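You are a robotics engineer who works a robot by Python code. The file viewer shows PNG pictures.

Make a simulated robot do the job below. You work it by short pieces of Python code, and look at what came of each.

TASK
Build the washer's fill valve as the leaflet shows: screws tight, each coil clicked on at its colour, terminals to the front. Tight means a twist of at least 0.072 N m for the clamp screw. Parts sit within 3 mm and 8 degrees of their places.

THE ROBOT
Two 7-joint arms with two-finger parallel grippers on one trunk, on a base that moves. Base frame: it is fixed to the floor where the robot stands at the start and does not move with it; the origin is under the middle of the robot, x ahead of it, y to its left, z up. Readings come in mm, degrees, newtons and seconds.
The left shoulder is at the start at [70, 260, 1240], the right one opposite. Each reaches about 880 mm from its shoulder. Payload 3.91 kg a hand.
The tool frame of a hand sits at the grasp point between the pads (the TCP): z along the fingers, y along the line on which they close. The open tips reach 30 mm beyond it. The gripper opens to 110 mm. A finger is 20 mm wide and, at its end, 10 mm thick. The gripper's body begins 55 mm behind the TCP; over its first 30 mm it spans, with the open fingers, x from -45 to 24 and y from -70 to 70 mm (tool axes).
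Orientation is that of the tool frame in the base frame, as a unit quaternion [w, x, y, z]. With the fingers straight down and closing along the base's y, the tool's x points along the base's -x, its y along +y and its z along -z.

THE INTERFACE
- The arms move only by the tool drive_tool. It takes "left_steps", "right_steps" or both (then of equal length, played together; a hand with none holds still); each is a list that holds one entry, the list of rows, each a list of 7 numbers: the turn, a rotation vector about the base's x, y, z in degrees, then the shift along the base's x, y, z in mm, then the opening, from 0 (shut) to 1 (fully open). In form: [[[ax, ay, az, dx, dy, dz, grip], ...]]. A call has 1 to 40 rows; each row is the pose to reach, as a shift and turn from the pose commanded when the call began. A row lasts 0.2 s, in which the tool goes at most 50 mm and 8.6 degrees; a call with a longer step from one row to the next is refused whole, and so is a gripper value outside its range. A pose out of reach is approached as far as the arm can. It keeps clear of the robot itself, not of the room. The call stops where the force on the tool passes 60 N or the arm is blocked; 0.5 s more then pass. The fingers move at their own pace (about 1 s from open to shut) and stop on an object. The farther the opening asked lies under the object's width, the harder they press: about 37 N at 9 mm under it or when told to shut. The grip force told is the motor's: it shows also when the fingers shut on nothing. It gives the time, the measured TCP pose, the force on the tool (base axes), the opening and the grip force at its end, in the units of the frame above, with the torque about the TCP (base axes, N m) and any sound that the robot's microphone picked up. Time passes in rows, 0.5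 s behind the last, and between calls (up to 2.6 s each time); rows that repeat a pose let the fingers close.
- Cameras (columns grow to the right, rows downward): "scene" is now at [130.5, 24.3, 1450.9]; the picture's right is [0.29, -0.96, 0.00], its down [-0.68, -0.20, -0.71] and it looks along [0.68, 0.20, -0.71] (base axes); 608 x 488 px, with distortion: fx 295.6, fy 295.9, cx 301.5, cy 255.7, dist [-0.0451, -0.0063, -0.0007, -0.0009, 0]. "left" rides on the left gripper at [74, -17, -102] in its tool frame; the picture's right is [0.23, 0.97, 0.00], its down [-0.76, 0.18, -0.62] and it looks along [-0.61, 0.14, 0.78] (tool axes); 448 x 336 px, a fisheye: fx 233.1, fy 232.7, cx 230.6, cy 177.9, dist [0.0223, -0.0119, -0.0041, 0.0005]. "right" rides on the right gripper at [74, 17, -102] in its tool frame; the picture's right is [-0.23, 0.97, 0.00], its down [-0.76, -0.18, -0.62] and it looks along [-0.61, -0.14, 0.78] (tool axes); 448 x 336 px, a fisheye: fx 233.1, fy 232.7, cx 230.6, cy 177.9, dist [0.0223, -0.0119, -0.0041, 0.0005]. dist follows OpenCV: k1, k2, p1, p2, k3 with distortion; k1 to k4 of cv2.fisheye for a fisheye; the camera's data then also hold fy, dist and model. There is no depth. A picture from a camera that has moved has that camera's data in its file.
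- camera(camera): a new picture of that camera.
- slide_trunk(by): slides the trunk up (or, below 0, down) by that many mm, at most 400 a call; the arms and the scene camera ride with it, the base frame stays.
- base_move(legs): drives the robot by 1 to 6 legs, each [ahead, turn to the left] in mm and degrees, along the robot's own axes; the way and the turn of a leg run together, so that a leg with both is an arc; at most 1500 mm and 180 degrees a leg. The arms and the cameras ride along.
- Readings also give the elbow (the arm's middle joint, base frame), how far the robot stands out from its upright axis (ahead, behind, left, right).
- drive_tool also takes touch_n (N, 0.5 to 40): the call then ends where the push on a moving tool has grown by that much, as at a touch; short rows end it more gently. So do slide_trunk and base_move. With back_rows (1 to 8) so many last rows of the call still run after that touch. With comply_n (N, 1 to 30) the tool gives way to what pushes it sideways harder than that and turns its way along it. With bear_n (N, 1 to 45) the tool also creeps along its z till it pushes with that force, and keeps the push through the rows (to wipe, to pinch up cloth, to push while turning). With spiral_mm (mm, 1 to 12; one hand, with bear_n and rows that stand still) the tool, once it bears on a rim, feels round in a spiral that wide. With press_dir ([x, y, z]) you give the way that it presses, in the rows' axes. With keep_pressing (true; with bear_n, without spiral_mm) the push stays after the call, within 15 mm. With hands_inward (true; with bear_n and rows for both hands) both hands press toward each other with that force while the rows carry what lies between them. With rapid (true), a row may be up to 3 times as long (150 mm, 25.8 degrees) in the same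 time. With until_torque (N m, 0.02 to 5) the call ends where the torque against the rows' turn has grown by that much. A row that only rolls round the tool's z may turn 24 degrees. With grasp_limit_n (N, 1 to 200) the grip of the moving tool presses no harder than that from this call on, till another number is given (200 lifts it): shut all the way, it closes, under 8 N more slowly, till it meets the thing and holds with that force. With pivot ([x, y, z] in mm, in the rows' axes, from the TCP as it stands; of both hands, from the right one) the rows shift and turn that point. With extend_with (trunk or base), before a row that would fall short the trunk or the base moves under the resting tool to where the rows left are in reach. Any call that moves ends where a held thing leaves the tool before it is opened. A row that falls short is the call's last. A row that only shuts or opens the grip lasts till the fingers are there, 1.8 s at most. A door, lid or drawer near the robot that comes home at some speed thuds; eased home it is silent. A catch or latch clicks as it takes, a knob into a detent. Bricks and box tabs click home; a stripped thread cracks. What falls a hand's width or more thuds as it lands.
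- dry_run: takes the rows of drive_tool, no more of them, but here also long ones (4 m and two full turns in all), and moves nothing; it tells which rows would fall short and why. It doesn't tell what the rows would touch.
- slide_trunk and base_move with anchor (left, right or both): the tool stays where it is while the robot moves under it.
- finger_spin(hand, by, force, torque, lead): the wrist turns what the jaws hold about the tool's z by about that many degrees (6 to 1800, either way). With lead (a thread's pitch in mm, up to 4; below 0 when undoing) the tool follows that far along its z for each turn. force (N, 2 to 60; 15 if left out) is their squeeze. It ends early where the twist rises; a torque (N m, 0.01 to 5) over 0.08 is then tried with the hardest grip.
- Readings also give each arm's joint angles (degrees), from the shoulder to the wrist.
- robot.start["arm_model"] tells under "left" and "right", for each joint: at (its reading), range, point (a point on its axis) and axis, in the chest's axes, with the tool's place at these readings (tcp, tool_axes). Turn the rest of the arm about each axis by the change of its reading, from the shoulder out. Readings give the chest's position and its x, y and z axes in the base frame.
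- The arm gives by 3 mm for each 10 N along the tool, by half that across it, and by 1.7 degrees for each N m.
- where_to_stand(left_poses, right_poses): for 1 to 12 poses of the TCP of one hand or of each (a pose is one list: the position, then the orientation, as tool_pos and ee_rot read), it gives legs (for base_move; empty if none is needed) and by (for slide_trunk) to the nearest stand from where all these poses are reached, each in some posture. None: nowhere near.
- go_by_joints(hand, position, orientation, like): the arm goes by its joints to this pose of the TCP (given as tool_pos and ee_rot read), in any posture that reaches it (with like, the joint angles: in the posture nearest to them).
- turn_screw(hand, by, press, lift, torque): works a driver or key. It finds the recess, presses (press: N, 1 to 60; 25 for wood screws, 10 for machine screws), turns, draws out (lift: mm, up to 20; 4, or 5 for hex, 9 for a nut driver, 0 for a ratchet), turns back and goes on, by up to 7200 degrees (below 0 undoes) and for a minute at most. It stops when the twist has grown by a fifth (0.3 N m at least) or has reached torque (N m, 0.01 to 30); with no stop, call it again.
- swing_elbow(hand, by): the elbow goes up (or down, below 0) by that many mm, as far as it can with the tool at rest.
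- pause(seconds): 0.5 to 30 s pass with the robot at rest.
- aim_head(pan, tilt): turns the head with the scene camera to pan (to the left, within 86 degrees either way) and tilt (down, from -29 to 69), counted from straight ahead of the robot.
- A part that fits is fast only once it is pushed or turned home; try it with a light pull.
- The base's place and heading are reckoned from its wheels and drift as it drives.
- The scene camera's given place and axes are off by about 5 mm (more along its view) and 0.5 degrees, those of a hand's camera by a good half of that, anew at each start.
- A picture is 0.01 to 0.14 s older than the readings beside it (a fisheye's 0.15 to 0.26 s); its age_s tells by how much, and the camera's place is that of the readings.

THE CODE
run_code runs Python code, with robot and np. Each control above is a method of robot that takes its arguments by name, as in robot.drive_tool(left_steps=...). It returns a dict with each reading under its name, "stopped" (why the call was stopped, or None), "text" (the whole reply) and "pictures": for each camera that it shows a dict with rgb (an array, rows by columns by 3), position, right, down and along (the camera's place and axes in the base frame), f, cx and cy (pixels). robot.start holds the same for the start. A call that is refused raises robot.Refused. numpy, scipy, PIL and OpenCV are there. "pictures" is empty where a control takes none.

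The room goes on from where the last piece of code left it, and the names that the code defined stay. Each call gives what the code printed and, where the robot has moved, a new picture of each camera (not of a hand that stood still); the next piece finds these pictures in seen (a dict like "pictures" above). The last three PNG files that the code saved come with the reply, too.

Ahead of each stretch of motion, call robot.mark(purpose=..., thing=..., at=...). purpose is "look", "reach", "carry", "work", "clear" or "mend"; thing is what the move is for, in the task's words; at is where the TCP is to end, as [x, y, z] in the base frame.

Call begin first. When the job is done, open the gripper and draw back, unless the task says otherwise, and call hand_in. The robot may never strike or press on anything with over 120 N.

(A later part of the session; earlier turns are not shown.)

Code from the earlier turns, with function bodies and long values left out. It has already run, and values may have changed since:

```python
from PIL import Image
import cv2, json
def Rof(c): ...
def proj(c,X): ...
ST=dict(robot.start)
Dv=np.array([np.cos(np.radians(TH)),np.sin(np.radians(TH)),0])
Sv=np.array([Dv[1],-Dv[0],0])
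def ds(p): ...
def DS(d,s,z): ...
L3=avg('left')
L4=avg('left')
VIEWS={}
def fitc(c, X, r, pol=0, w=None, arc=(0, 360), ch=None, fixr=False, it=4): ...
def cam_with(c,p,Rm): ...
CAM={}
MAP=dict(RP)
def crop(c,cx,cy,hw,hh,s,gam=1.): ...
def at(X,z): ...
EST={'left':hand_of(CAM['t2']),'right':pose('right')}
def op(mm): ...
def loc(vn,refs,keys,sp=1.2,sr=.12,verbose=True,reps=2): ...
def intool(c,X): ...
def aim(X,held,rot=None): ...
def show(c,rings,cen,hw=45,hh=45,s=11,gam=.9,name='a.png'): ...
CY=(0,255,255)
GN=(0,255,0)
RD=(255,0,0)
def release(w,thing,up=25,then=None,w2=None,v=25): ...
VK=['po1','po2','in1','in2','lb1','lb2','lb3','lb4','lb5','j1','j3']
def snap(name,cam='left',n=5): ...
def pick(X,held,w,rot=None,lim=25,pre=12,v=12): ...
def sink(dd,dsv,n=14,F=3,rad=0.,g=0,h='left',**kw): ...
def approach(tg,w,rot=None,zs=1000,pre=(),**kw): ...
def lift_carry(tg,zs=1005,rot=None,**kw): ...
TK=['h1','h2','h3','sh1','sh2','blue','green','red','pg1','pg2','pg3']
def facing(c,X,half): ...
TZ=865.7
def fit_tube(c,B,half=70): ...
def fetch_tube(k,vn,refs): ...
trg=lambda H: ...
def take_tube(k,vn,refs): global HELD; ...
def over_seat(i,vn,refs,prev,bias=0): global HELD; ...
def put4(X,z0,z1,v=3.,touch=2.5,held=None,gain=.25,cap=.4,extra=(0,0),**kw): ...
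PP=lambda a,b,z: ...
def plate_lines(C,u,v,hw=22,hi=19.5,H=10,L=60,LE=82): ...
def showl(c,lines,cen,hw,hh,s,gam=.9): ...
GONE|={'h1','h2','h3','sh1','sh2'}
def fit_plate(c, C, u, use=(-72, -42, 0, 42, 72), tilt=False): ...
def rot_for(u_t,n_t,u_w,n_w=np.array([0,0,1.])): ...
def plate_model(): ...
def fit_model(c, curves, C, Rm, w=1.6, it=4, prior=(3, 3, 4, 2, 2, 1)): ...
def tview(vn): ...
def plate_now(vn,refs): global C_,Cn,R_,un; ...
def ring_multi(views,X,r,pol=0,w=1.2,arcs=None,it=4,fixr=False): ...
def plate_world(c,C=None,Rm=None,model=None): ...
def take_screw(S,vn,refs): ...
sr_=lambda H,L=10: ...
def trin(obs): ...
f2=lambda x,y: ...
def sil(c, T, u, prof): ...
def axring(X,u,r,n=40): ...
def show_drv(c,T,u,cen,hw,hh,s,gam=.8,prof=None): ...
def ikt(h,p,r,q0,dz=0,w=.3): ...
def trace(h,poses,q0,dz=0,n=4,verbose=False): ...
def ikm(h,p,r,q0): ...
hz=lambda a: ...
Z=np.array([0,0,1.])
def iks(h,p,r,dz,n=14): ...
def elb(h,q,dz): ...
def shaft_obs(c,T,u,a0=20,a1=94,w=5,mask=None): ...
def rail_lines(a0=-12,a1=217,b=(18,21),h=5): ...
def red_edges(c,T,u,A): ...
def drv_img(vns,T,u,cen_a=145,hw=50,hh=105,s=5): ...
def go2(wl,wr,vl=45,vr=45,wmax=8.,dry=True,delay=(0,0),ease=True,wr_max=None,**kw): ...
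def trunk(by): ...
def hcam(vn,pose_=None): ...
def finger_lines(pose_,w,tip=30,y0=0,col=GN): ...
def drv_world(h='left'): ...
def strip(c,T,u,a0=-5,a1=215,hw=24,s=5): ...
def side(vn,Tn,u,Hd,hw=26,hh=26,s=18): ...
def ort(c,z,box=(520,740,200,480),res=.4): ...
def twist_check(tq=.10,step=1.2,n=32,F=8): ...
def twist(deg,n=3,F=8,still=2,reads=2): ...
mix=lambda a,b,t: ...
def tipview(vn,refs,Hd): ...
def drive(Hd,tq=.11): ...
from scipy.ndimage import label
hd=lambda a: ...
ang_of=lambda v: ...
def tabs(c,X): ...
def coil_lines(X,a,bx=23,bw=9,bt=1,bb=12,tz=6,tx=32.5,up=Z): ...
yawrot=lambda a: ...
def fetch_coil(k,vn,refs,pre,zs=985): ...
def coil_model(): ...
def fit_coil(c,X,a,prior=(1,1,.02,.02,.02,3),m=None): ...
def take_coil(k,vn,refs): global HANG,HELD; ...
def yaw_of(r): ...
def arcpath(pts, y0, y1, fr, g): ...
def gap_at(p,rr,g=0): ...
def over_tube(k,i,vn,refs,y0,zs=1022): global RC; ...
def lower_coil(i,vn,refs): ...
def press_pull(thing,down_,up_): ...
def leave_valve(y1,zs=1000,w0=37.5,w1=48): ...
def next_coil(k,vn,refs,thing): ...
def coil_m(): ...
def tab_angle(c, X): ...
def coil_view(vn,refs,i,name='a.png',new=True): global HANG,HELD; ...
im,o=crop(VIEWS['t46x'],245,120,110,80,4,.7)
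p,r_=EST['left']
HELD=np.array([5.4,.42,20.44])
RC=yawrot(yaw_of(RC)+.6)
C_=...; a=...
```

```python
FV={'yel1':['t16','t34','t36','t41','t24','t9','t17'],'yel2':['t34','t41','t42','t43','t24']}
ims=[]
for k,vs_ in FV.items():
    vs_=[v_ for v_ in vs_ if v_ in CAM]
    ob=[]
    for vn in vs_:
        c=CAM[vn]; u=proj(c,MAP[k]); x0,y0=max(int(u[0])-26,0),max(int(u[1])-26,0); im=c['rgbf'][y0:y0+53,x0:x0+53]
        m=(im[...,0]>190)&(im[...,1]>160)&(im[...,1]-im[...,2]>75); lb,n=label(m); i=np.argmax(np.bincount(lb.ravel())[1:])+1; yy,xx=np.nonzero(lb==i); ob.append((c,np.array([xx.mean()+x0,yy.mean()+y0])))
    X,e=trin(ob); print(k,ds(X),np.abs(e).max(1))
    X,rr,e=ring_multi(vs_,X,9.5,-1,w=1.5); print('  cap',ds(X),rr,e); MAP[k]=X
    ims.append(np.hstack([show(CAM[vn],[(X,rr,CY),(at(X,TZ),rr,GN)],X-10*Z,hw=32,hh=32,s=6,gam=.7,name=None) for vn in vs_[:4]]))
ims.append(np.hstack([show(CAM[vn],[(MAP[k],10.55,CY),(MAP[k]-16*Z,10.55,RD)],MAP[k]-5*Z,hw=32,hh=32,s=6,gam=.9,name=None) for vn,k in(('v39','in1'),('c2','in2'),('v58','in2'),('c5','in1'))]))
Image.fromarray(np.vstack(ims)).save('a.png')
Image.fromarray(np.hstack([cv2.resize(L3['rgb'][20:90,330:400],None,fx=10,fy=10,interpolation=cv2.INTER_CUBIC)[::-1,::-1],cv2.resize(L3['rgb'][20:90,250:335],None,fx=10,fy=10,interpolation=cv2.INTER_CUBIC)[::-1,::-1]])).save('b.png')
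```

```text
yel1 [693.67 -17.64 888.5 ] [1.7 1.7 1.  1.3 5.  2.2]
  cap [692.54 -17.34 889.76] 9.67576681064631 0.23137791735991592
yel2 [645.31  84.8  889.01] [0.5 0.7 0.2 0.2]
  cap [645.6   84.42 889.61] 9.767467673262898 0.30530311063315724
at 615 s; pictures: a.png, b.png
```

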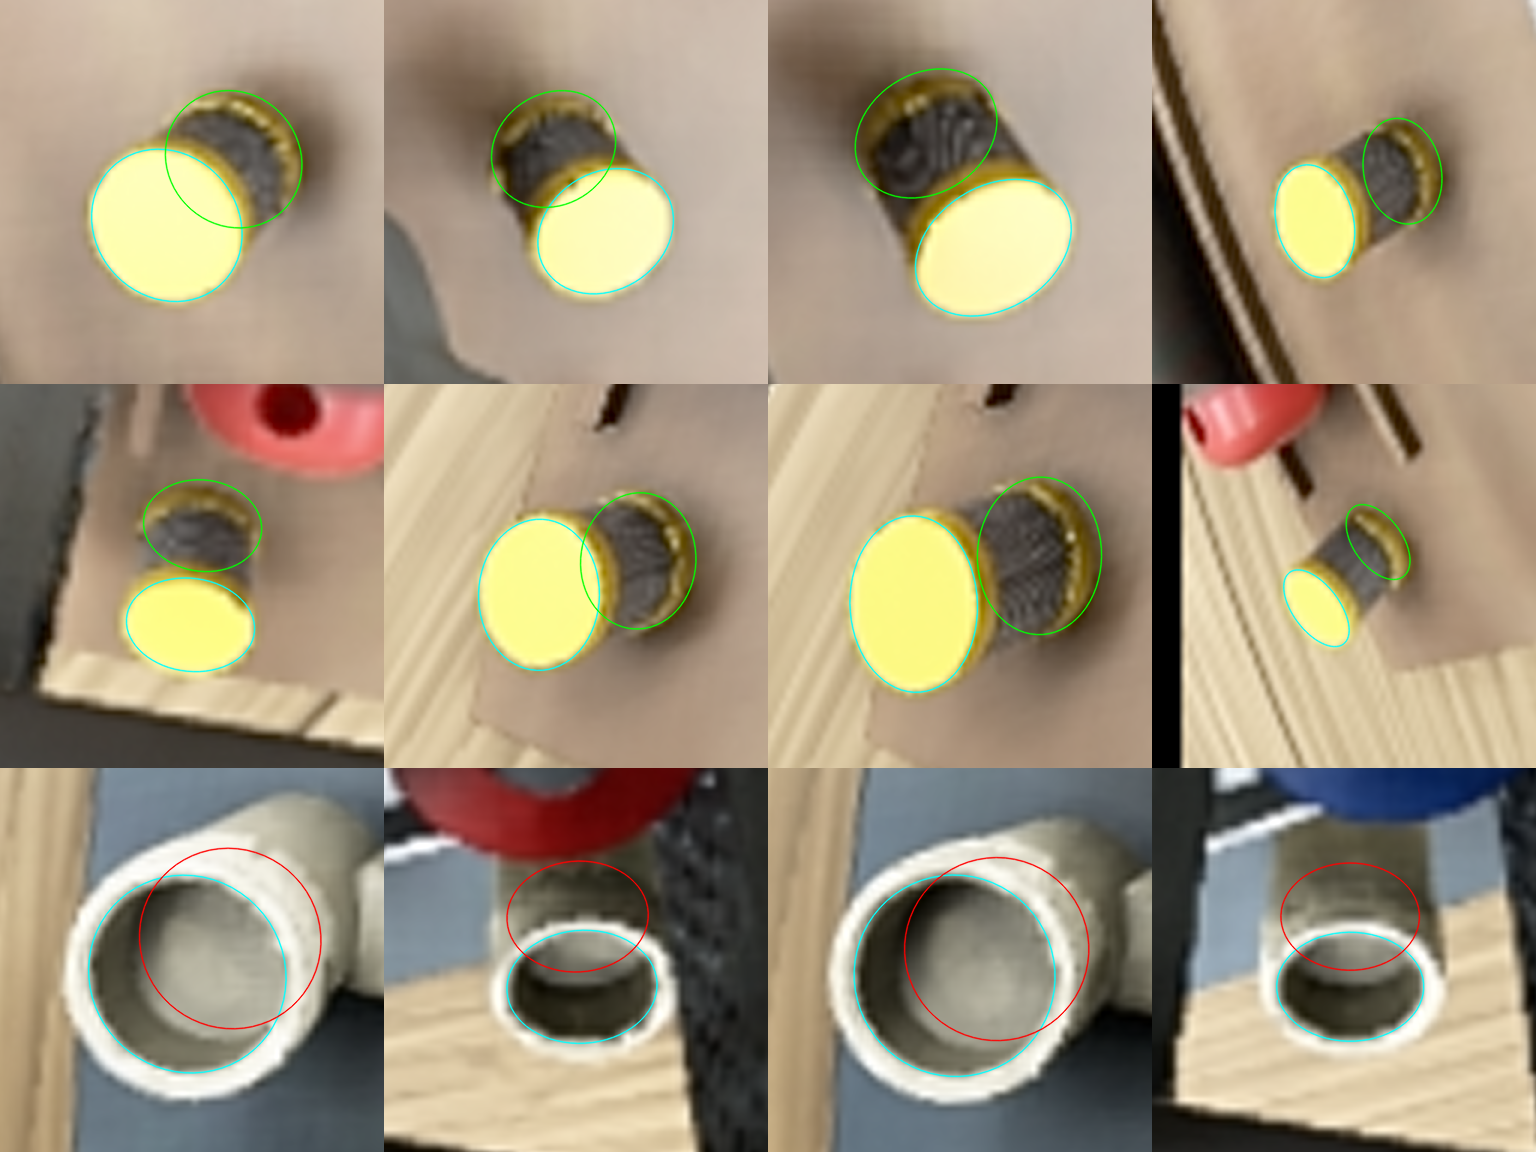

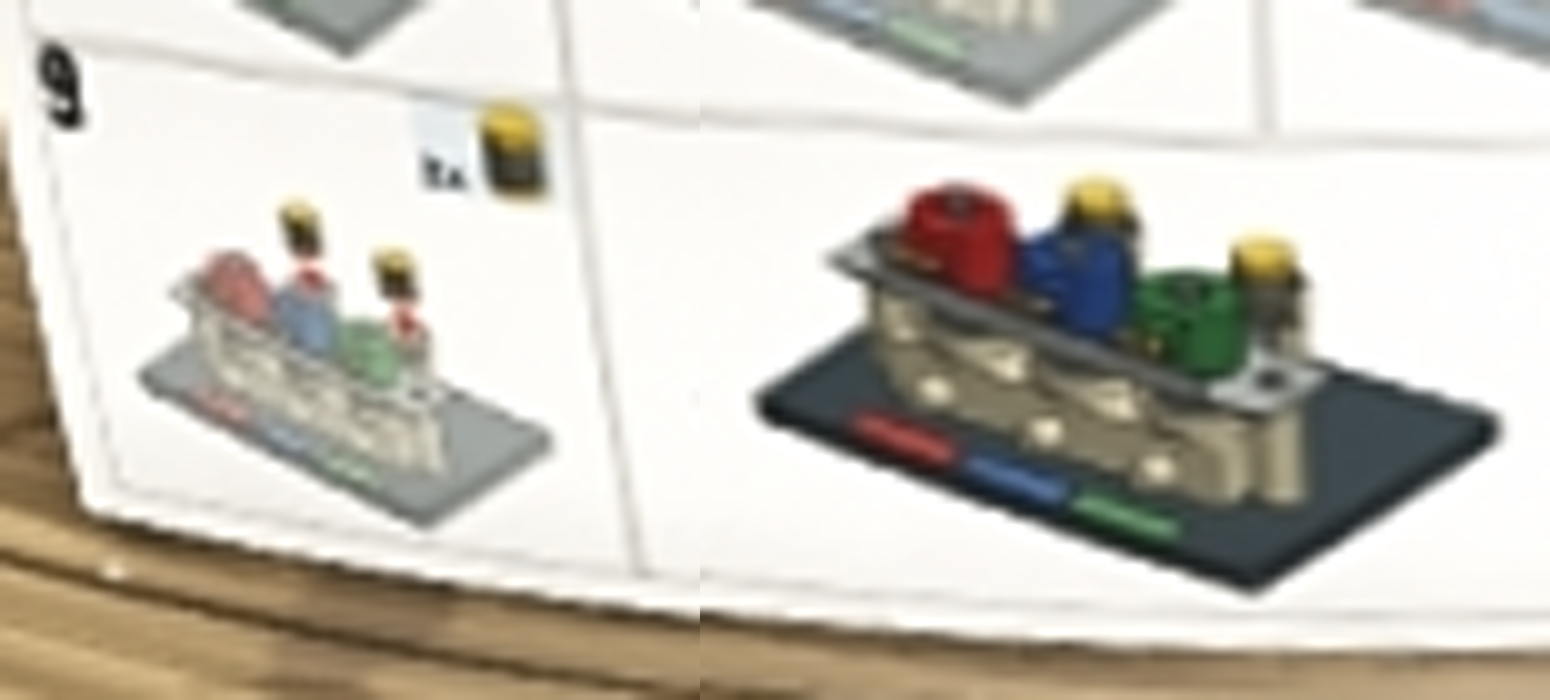

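```python
for k in('yel1','yel2'): MAP[k][2]=889.7
HF=np.array([0,.6,27.5])   # cap top in the tool frame
release(37.5,'green coil',up=22,v=11); snap('c9')
im,o=crop(VIEWS['c9'],275,115,120,80,4,.7); Image.fromarray(im).save('b.png')
p,r_=EST['left']; y0=yaw_of(r_); X=MAP['yel2']; robot.mark(purpose='reach',thing='filter',at=list(aim(X,HF)))
EST['left']=(p-1.2*Dv-2.8*Sv,r_)
pre=arcpath([at(p,1003)-16*Dv-26*Sv,DS(618,205,1000),DS(630,135,985)],y0,0,[0,.45,.9],op(36))
approach(aim(X+20*Z,HF),34,zs=968,pre=pre)
def filt_rings(X,up=Z): return [(X,9.8,CY),(X-24*up,9.7,GN)]
def see_filter(k,vn,refs):
    snap(vn); c=loc(vn,refs,[q for q in TK if q not in GONE]); X=MAP[k]; Y,rr,e,n=fitc(c,X,9.8,-1,w=1.6); print('cap',ds(Y-X),round(rr,2),round(e,2)); show(c,filt_rings(Y),X-8*Z,hw=36,hh=40,s=12,gam=.8); return Y
MAP['yel2']=see_filter('yel2','t48',['t22','t23','t34','t42'])
```

```text
left t=617.3 read [642.52 298.35 990.9 ] est [644.43 300.2  990.  ] rot [  -0.     0.2 -121.4] F [0.8 0.6 0.5] T [0.01, -0.02, -0.02] open 37.9 gf 0.1 stop: 
left t=622.1 read [645.48  83.4  938.  ] est [645.    84.42 937.2 ] rot [ 0.1 -0.1 -0.4] F [-0.5 -0.2 -0.3] T [-0.01, 0.0, 0.01] open 33.7 gf 0.1 stop: 
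t48 dpos [-0.62 -0.18  0.26] drot [-0.05 -0.07  0.04] sd [0.18 0.41 0.05] patches [69, 55, 46, 22] res {}
   hand [644.83  84.99 939.01] [ 0.07 -0.14 -0.19] est was [645.    84.42 937.2 ] read [645.48  83.4  938.  ]
cap [ 0.09 -0.05  0.  ] 9.66 0.18
at 622 s; pictures: scene, left, b.png, a.png
```

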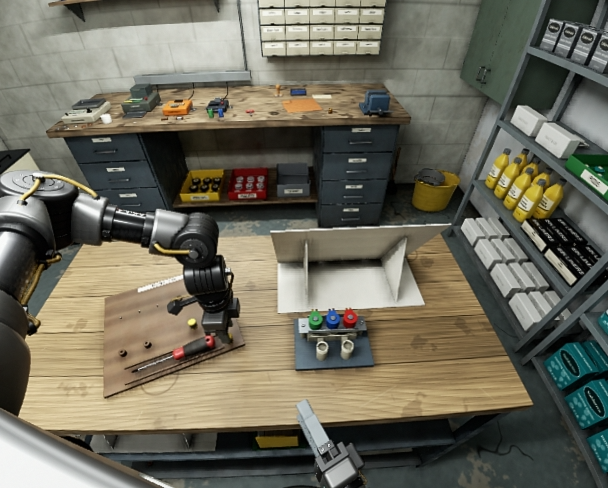

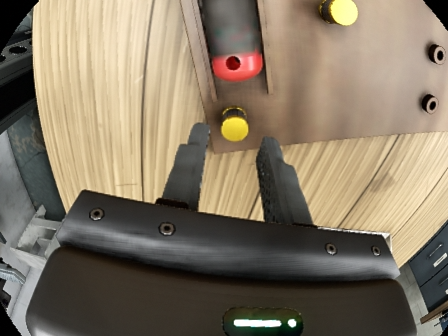

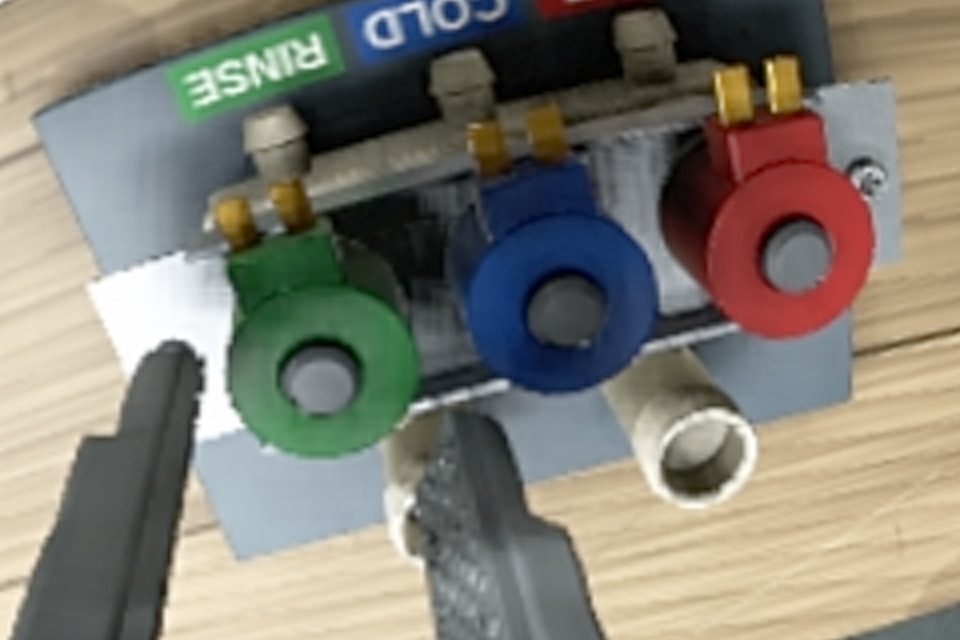

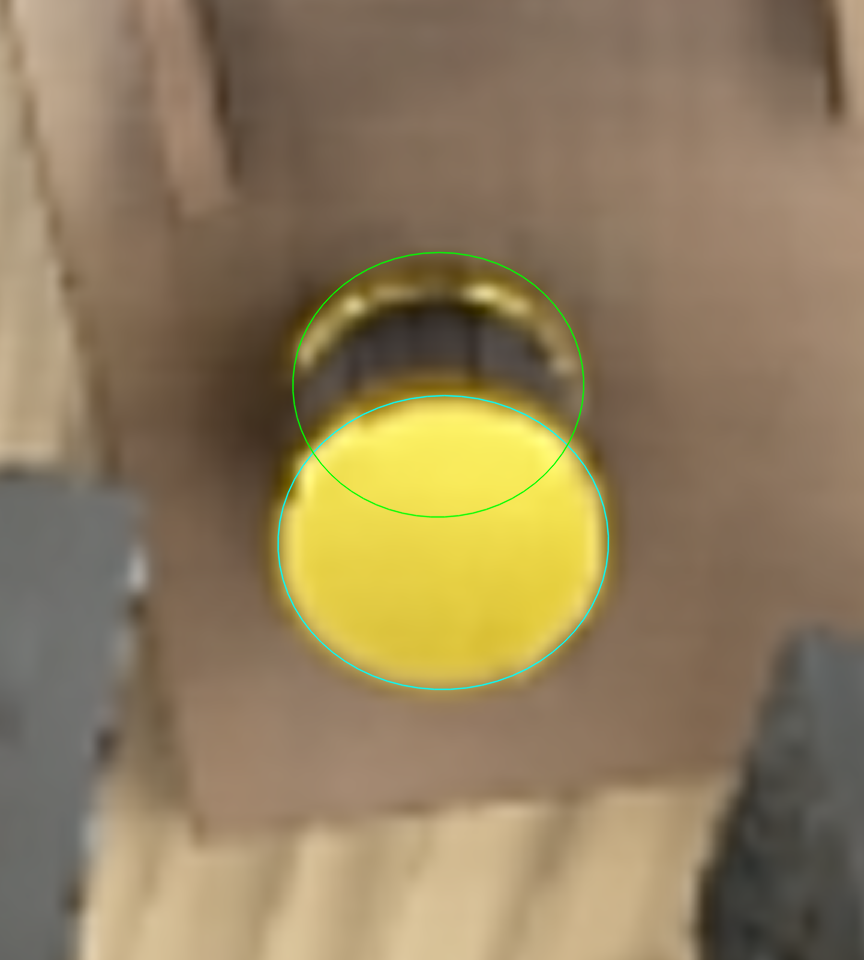

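```python
HF=np.array([0,.6,28.3])
def take_filter(k,vn,refs):
    global HELD
    X=MAP[k]; pick(X,HF,30,lim=25,pre=12,v=10); snap(vn); c=loc(vn,refs,[q for q in TK if q not in GONE]); b=intool(c,X); HELD=np.array([b[0],.55,b[2]]); print('held',b); assert 17<ST['left_opening']<21
def filter_view(vn,refs,k,name='a.png'):
    snap(vn); VIEWS[vn]['extra']=[np.r_[axring(HELD,Z,12),axring(HELD+24*Z,Z,12)]]; c=loc(vn,refs,[q for q in VK if q[:2]!='po']); p,r_=EST['left']; X=p+r_.apply(HELD); up=-r_.apply(Z)
    Y,rr,e,n=fitc(c,X,9.7,-1,w=1.3,arc=(215,325),fixr=True); Y2,rr,e2,n=fitc(c,X,9.7,-1,w=1.3,arc=(40,130),fixr=True); print('cap in tool',intool(c,Y),intool(c,Y2),round(e,2),'bottom offset',ds(X-24*up-MAP[k]))
    show(c,filt_rings(X,up)+[(MAP[k],10.55,RD),(MAP[k],13.6,RD)],X-12*Z,hw=32,hh=40,s=13,gam=.75,name=name); return X
def over_inlet(k,vn,refs):
    X=MAP[k]+(24+8)*Z; robot.mark(purpose='carry',thing='filter',at=list(aim(MAP[k]+8.5*Z,HELD)))
    lift_carry(aim(X,HELD),zs=1003); return filter_view(vn,refs,k)
take_filter('yel2','t49',['t22','t23','t34','t48'])
X=over_inlet('in2','f0',['v13','v37','v57','v41','v52'])
```

```text
left t=624.2 read [644.7  84.7 917.5] est [645.09  84.38 918.  ] rot [ 0.1 -0.2 -0.1] F [ 0.2 -0.2  0.5] T [0.0, -0.02, 0.0] open 18.2 gf 21.5 stop: 
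t49 dpos [-0.63  0.99 -0.59] drot [0.04 0.03 0.1 ] sd [0.1  0.21 0.05] patches [62, 50, 43, 71] res {}
   hand [644.84  84.42 916.92] [ 0.11 -0.16  0.28] est was [645.09  84.38 918.  ] read [644.7  84.7 917.5]
held [-0.01  0.93 27.22]
left t=627.9 read [590.21 375.27 978.8 ] est [590.75 375.62 978.78] rot [ 0.1  0.2 -0.4] F [ 0.  -0.3 -0.3] T [0.04, 0.0, 0.02] open 18.2 gf 21.4 stop: 
f0 dpos [0.21 0.98 0.64] drot [-0.03 -0.01  0.05] sd [0.3  0.22 0.3 ] patches [33, 33, 28, 34, 34] res {'in1': [0.4, 0.0]}
   hand [591.19 376.59 980.13] [-0.15  0.01 -0.22] est was [590.75 375.62 978.78] read [590.21 375.27 978.8 ]
cap in tool [ 1.63 -0.33 27.21] [ 0.2   0.54 27.22] 0.17 bottom offset [0.44 1.11 9.34]
at 628 s; pictures: scene, left, a.png
```

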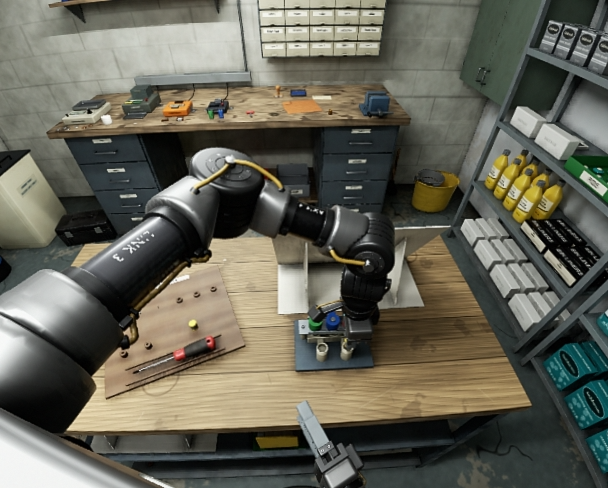

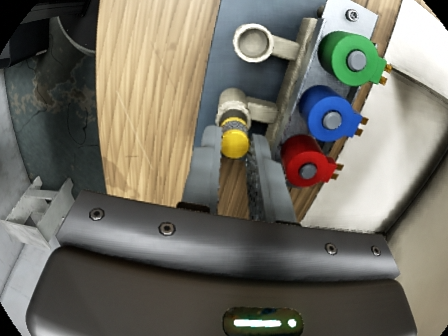

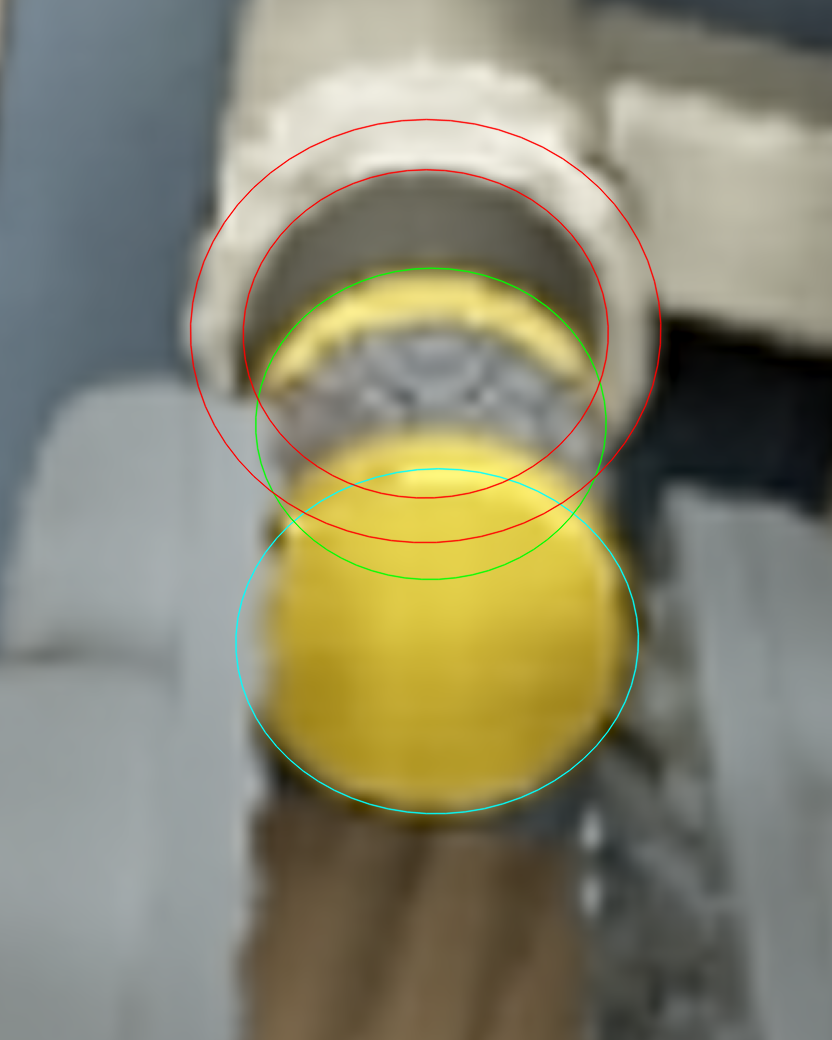

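```python
print(ST['time'],ds(EST['left'][0]),HELD,ST['left_opening'])
HELD=np.array([.1,.55,27.22])
put4(MAP['in2']+24*Z,5,-17,v=2.8,touch=3,gain=.1,extra=(0,-.15))
X=filter_view('f1',['v13','v37','v57','v41','f0'],'in2')
```

```text
627.9 [591.19 376.59 980.13] [-0.01  0.55 27.22] 18.2
correct by [-0.4  -0.99]
left t=630.4 read [589.78 374.76 957.9 ] est [589.78 374.76 957.9 ] rot [ 0.1  0.1 -0.4] F [-0.2  1.1  1. ] T [-0.04, 0.02, -0.01] open 18.2 gf 21.6 stop: stopped in row 10 (left hand): the force on the tool changed by as much as 
f1 dpos [ 0.47 -0.37 -0.5 ] drot [-0.08 -0.02  0.06] sd [0.29 0.2  0.3 ] patches [29, 26, 23, 29, 29] res {'in1': [0.3, -0.1]}
   hand [590.48 374.86 958.58] [-0.13  0.06 -0.22] est was [589.78 374.76 957.9 ] read [589.78 374.76 957.9 ]
cap in tool [ 1.68 -0.27 27.22] [ 0.19  0.66 27.22] 0.27 bottom offset [ -0.21  -0.75 -12.2 ]
at 630 s; pictures: scene, left, a.png
```

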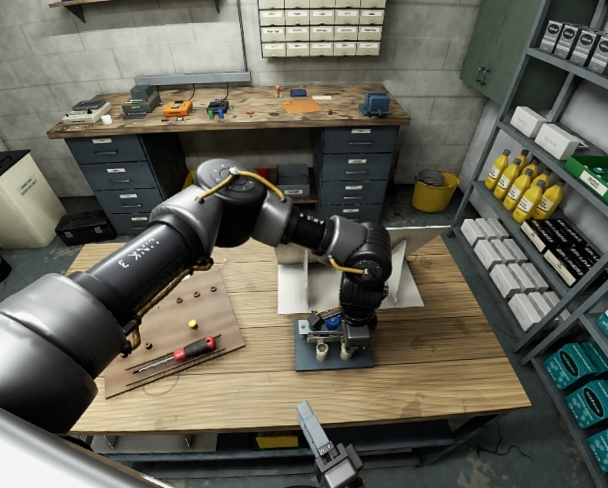

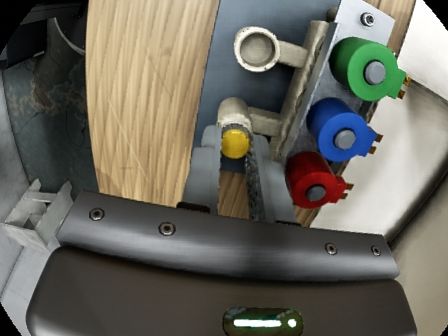

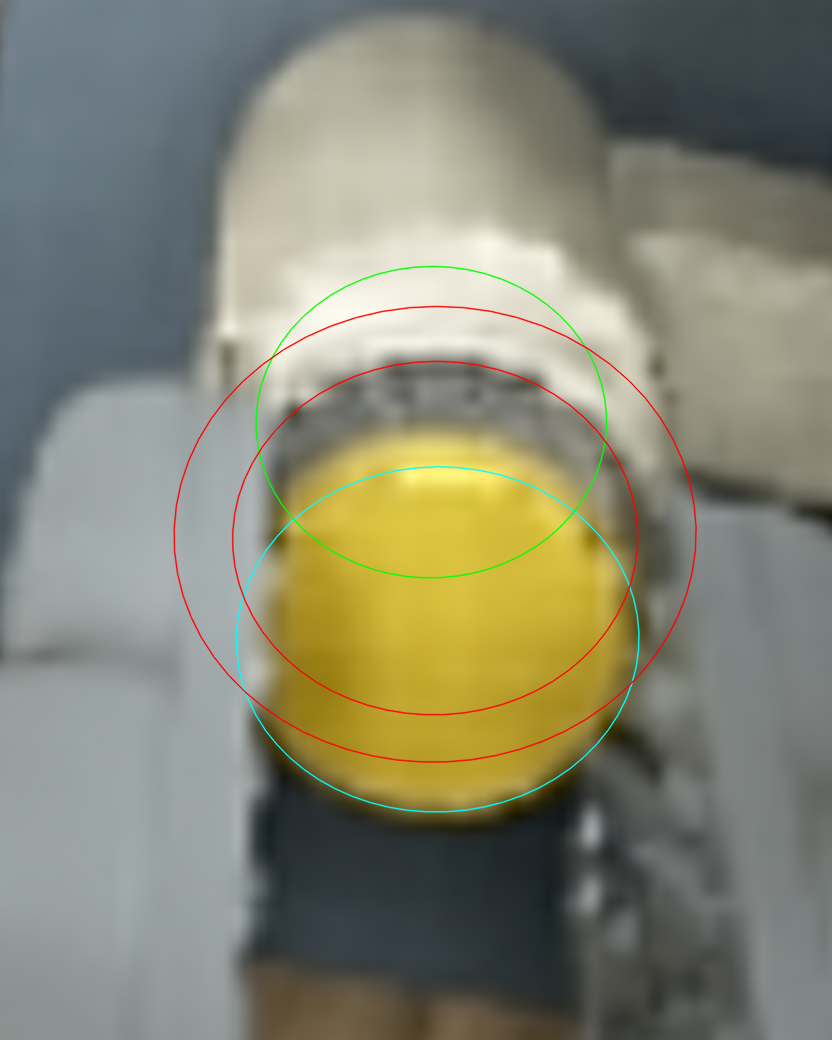

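```python
robot.mark(purpose='work',thing='filter',at=list(aim(MAP['in2']+9*Z,HELD)))
sink(.2,.55,n=8,F=10)
X=filter_view('f2',['v13','v37','v57','f0','f1'],'in2')
```

```text
sink t=632.1 [589.74 374.85 957.8 ] F [ 0.2 -0.8 10.6] open 18.2 None
f2 dpos [ 0.68 -0.3  -0.59] drot [-0.09 -0.02  0.05] sd [0.29 0.2  0.3 ] patches [29, 27, 23, 29, 29] res {'in1': [0.4, -0.1]}
   hand [590.58 375.06 958.42] [-0.14  0.13 -0.21] est was [589.74 374.85 957.8 ] read [589.74 374.85 957.8 ]
cap in tool [ 1.66 -0.29 27.21] [ 0.19  0.65 27.22] 0.28 bottom offset [ -0.05  -0.54 -12.36]
at 632 s; pictures: scene, a.png
```

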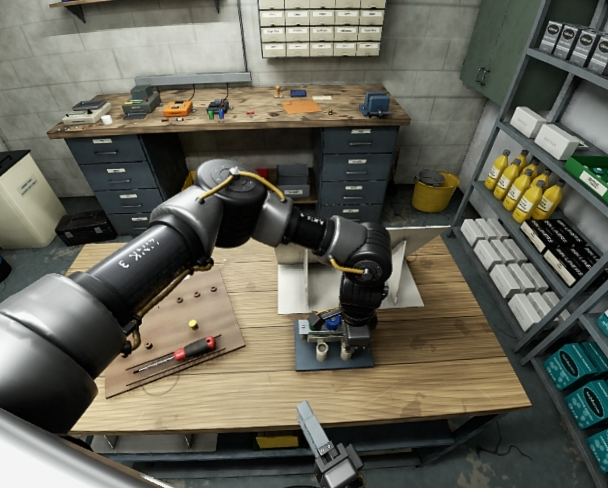

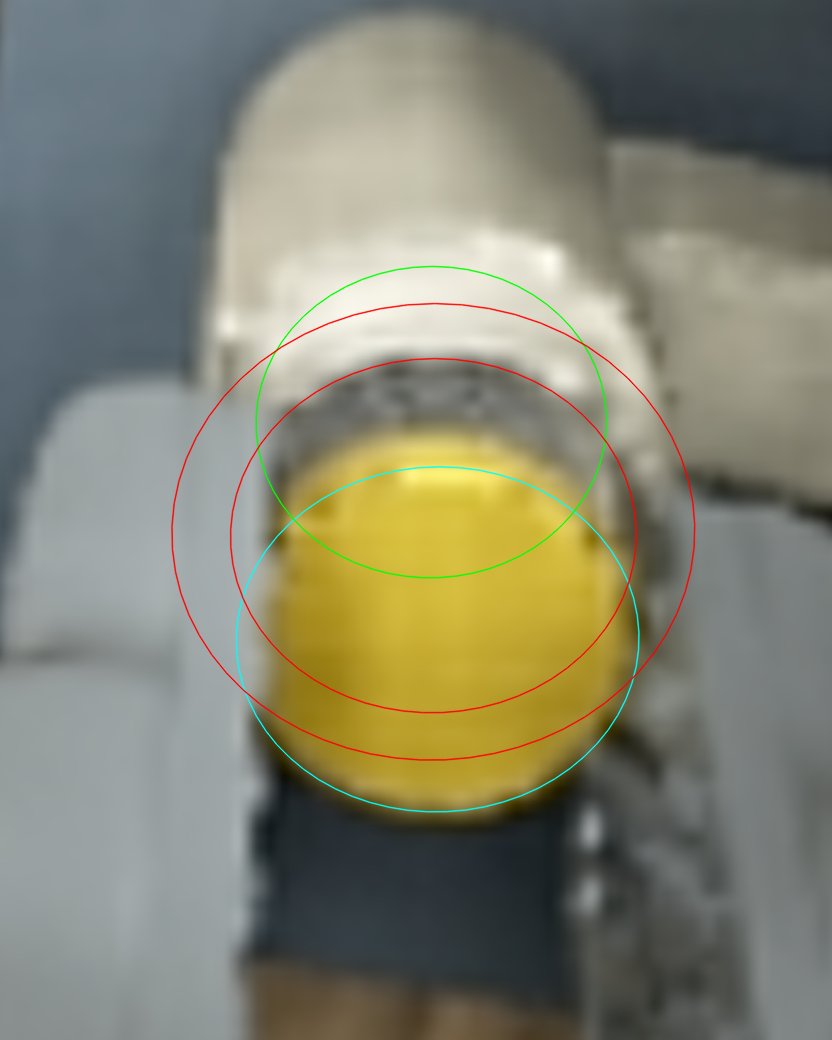

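```python
from PIL import Image
c=VIEWS['L5']; print(c['cam'],c['rgb'].shape)
Image.fromarray(cv2.resize(c['rgb'],None,fx=3,fy=3,interpolation=cv2.INTER_CUBIC)).save('a.png')
c=snap('f2b'); Image.fromarray(cv2.resize(c['rgb'],None,fx=3,fy=3,interpolation=cv2.INTER_CUBIC)).save('b.png')
c=snap('S11','scene'); Image.fromarray(cv2.resize(c['rgb'],None,fx=2,fy=2,interpolation=cv2.INTER_CUBIC)).save('c.png')
import glob,os
print(sorted(glob.glob('*.png')))
```

```text
left (336, 448, 3)
['a.png', 'b.png', 'c.png']
at 632 s; pictures: a.png, b.png, c.png
```

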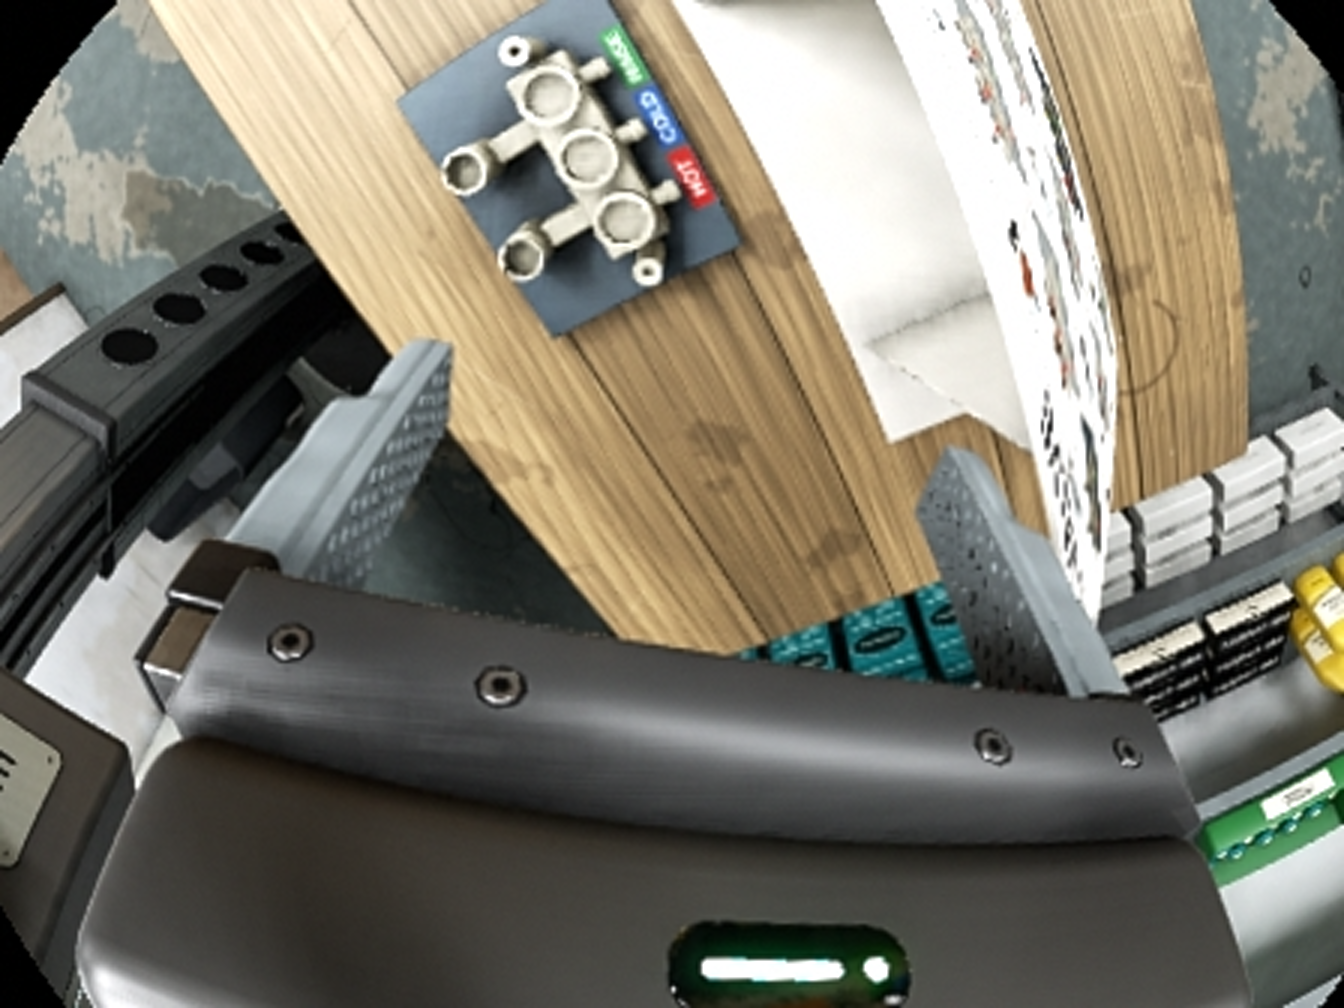

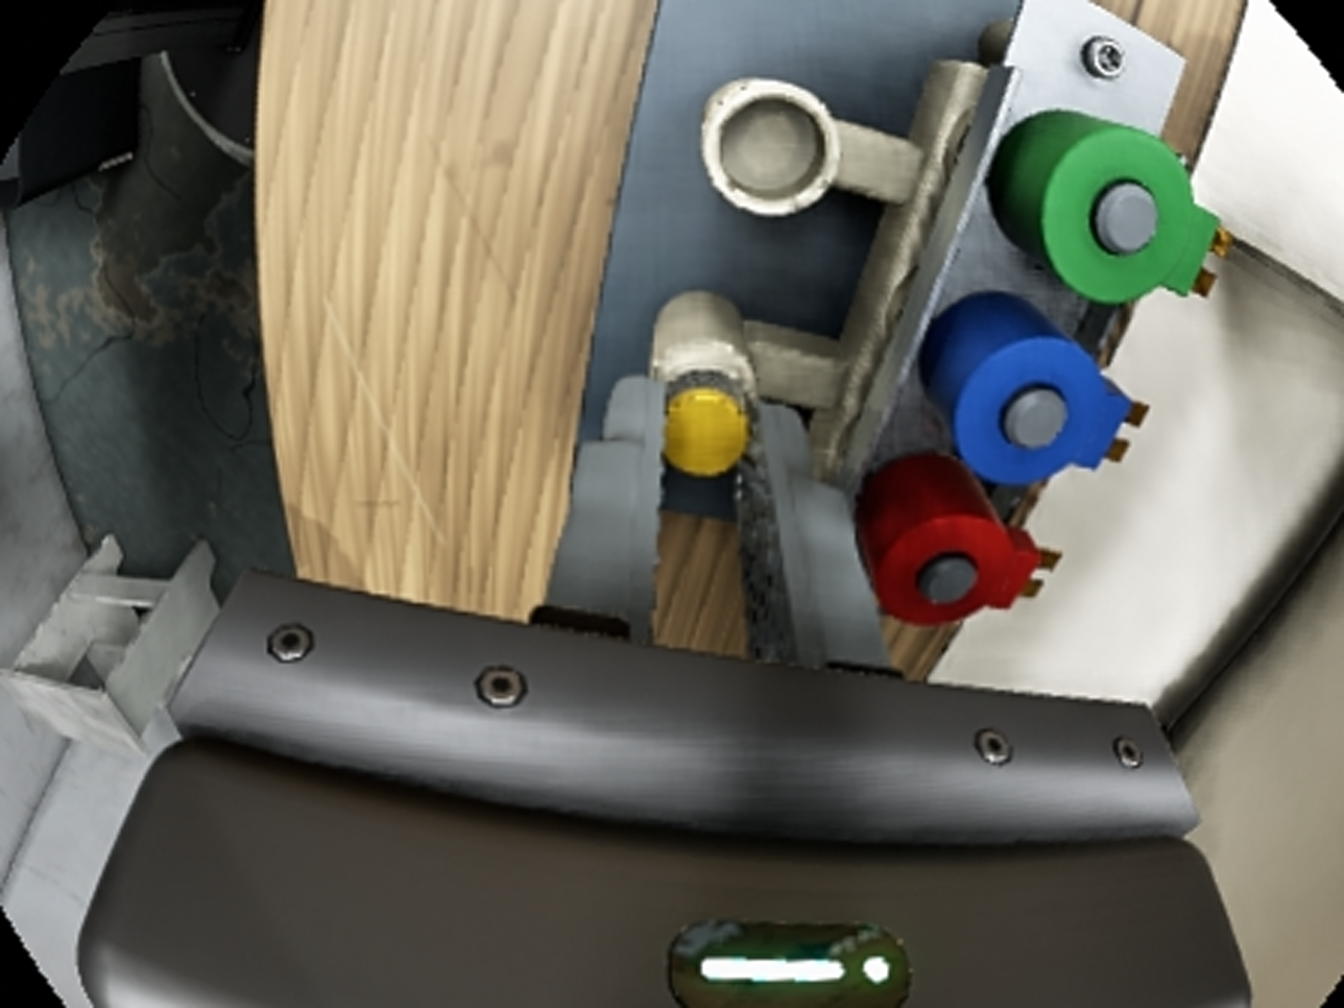

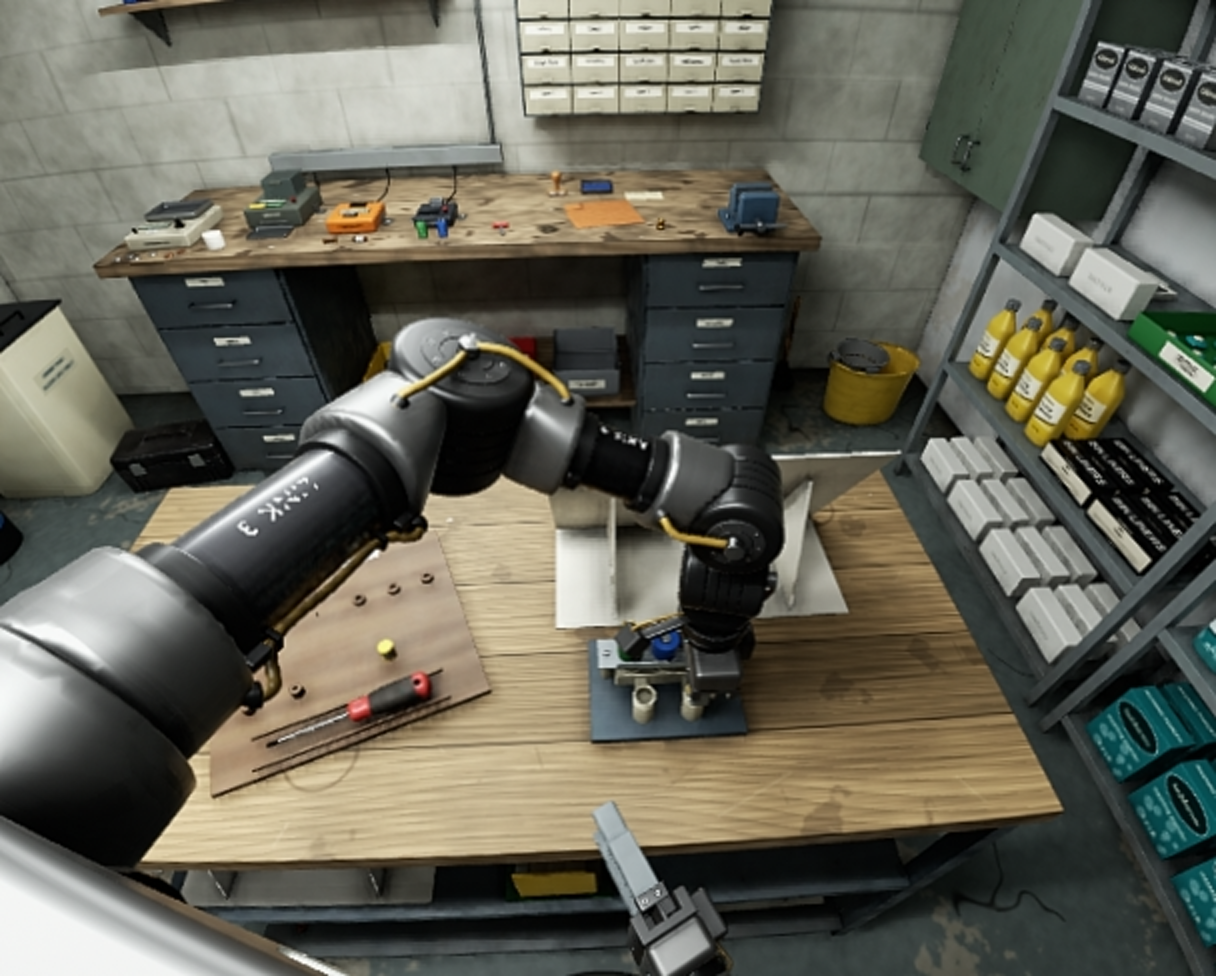

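```python
CAM['f2b']=cam_with(VIEWS['f2b'],CAM['f2']['position'],Rof(CAM['f2']))
ims=[]
for v,k in [('f2b','in1'),('f0','in1'),('v39','in1'),('c5','in1'),('v0','in1'),('v0','in2'),('v14','in1'),('v45','in1'),('v42','in2')]:
    if v not in CAM: print('no',v); continue
    c=CAM[v]; X=MAP[k]; dvec=X-c['position']; print(v,k,ds(c['position']),'angle',np.degrees(np.arccos(-dvec[2]/np.linalg.norm(dvec))).round(1),np.linalg.norm(dvec).round(), proj(c,X).round())
    a=show(c,[],X-6*Z,hw=22,hh=22,s=9,gam=1.3,name=None)
    b=show(c,[(X,10.55,(255,0,0)),(X-12.3*Z,10.55,(0,255,0)),(X-16*Z,10.55,(0,0,255))],X-6*Z,hw=22,hh=22,s=9,gam=1.3,name=None)
    ims.append(np.vstack([a,b]))
Image.fromarray(np.hstack(ims[:4])).save('a.png'); Image.fromarray(np.hstack(ims[4:8])).save('b.png')
```

```text
f2b in1 [ 571.95  301.92 1058.32] angle 9.6 141.0 [257.  49.]
f0 in1 [ 572.79  303.44 1080.05] angle 7.8 162.0 [254.  43.]
v39 in1 [ 630.57  273.54 1056.13] angle 22.9 148.0 [151.  77.]
c5 in1 [ 714.22  369.85 1068.56] angle 42.1 201.0 [230. 192.]
v0 in1 [ 628.54  232.89 1116.6 ] angle 24.7 217.0 [169. 103.]
v0 in2 [ 628.54  232.89 1116.6 ] angle 36.8 246.0 [164. 157.]
v14 in1 [ 629.27  231.45 1076.57] angle 30.4 182.0 [156. 125.]
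v45 in1 [ 629.26  229.62 1099.13] angle 27.6 203.0 [163. 114.]
v42 in2 [ 629.01  231.51 1106.37] angle 38.6 239.0 [161. 164.]
at 632 s; pictures: a.png, b.png
```

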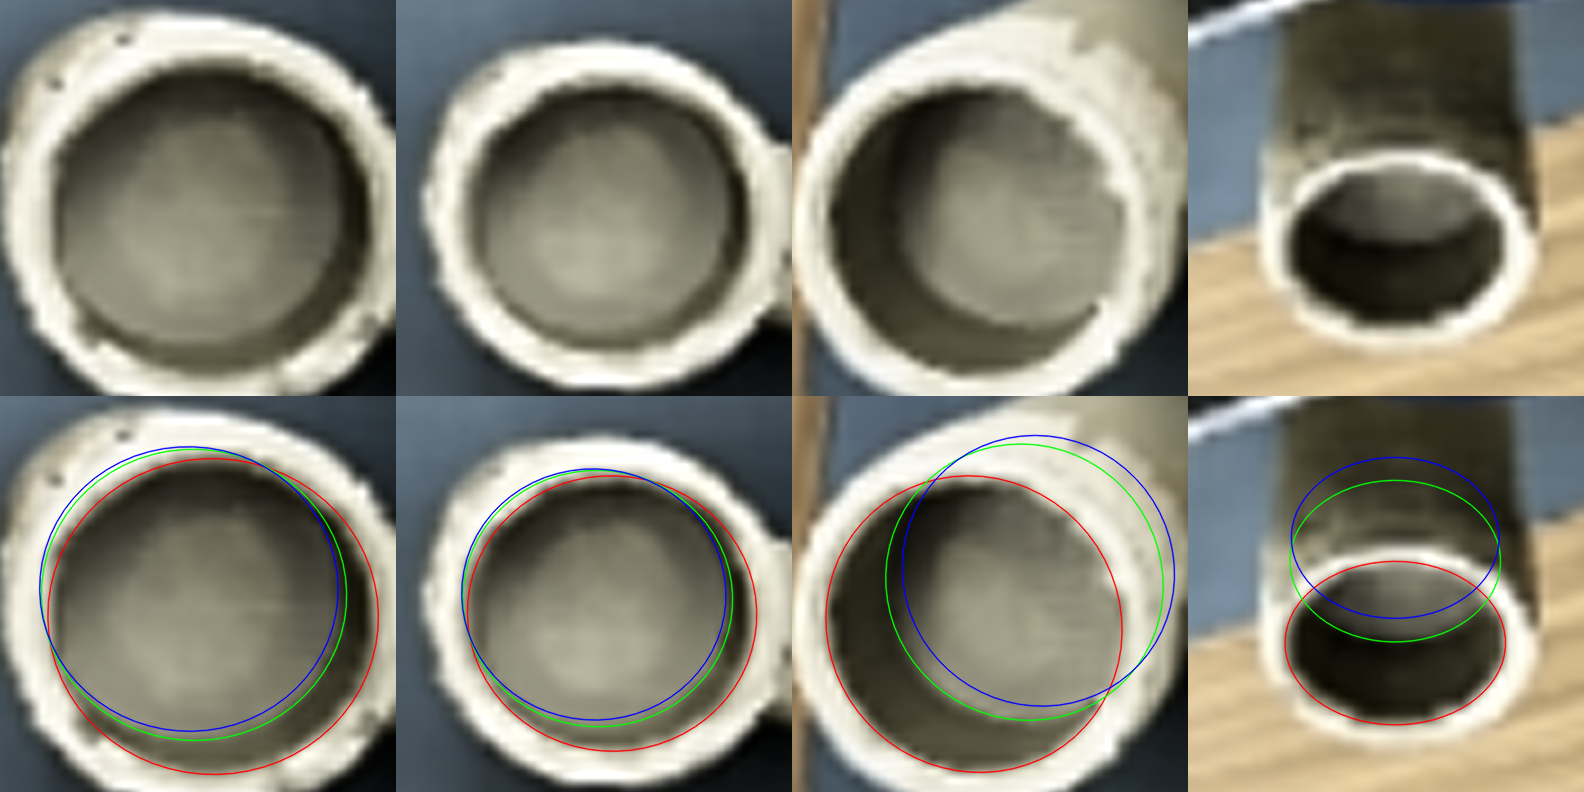

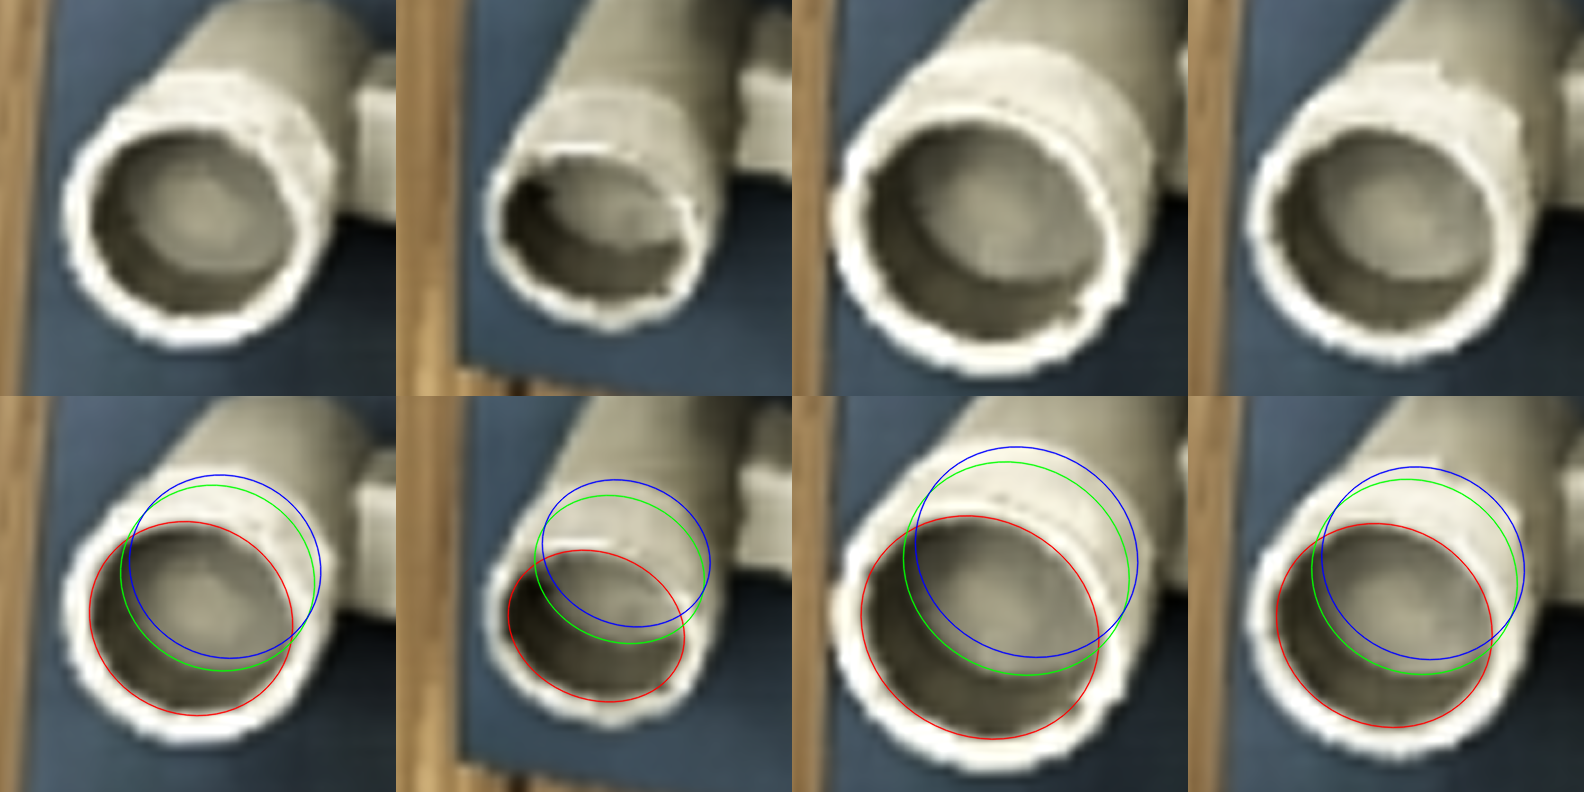

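```python
Image.fromarray(cv2.resize(L4['rgb'],None,fx=3.5,fy=3.5,interpolation=cv2.INTER_CUBIC)).save('a.png')
Image.fromarray(cv2.resize(L3['rgb'],None,fx=3.5,fy=3.5,interpolation=cv2.INTER_CUBIC)).save('b.png')
```

```text
at 632 s; pictures: a.png, b.png
```

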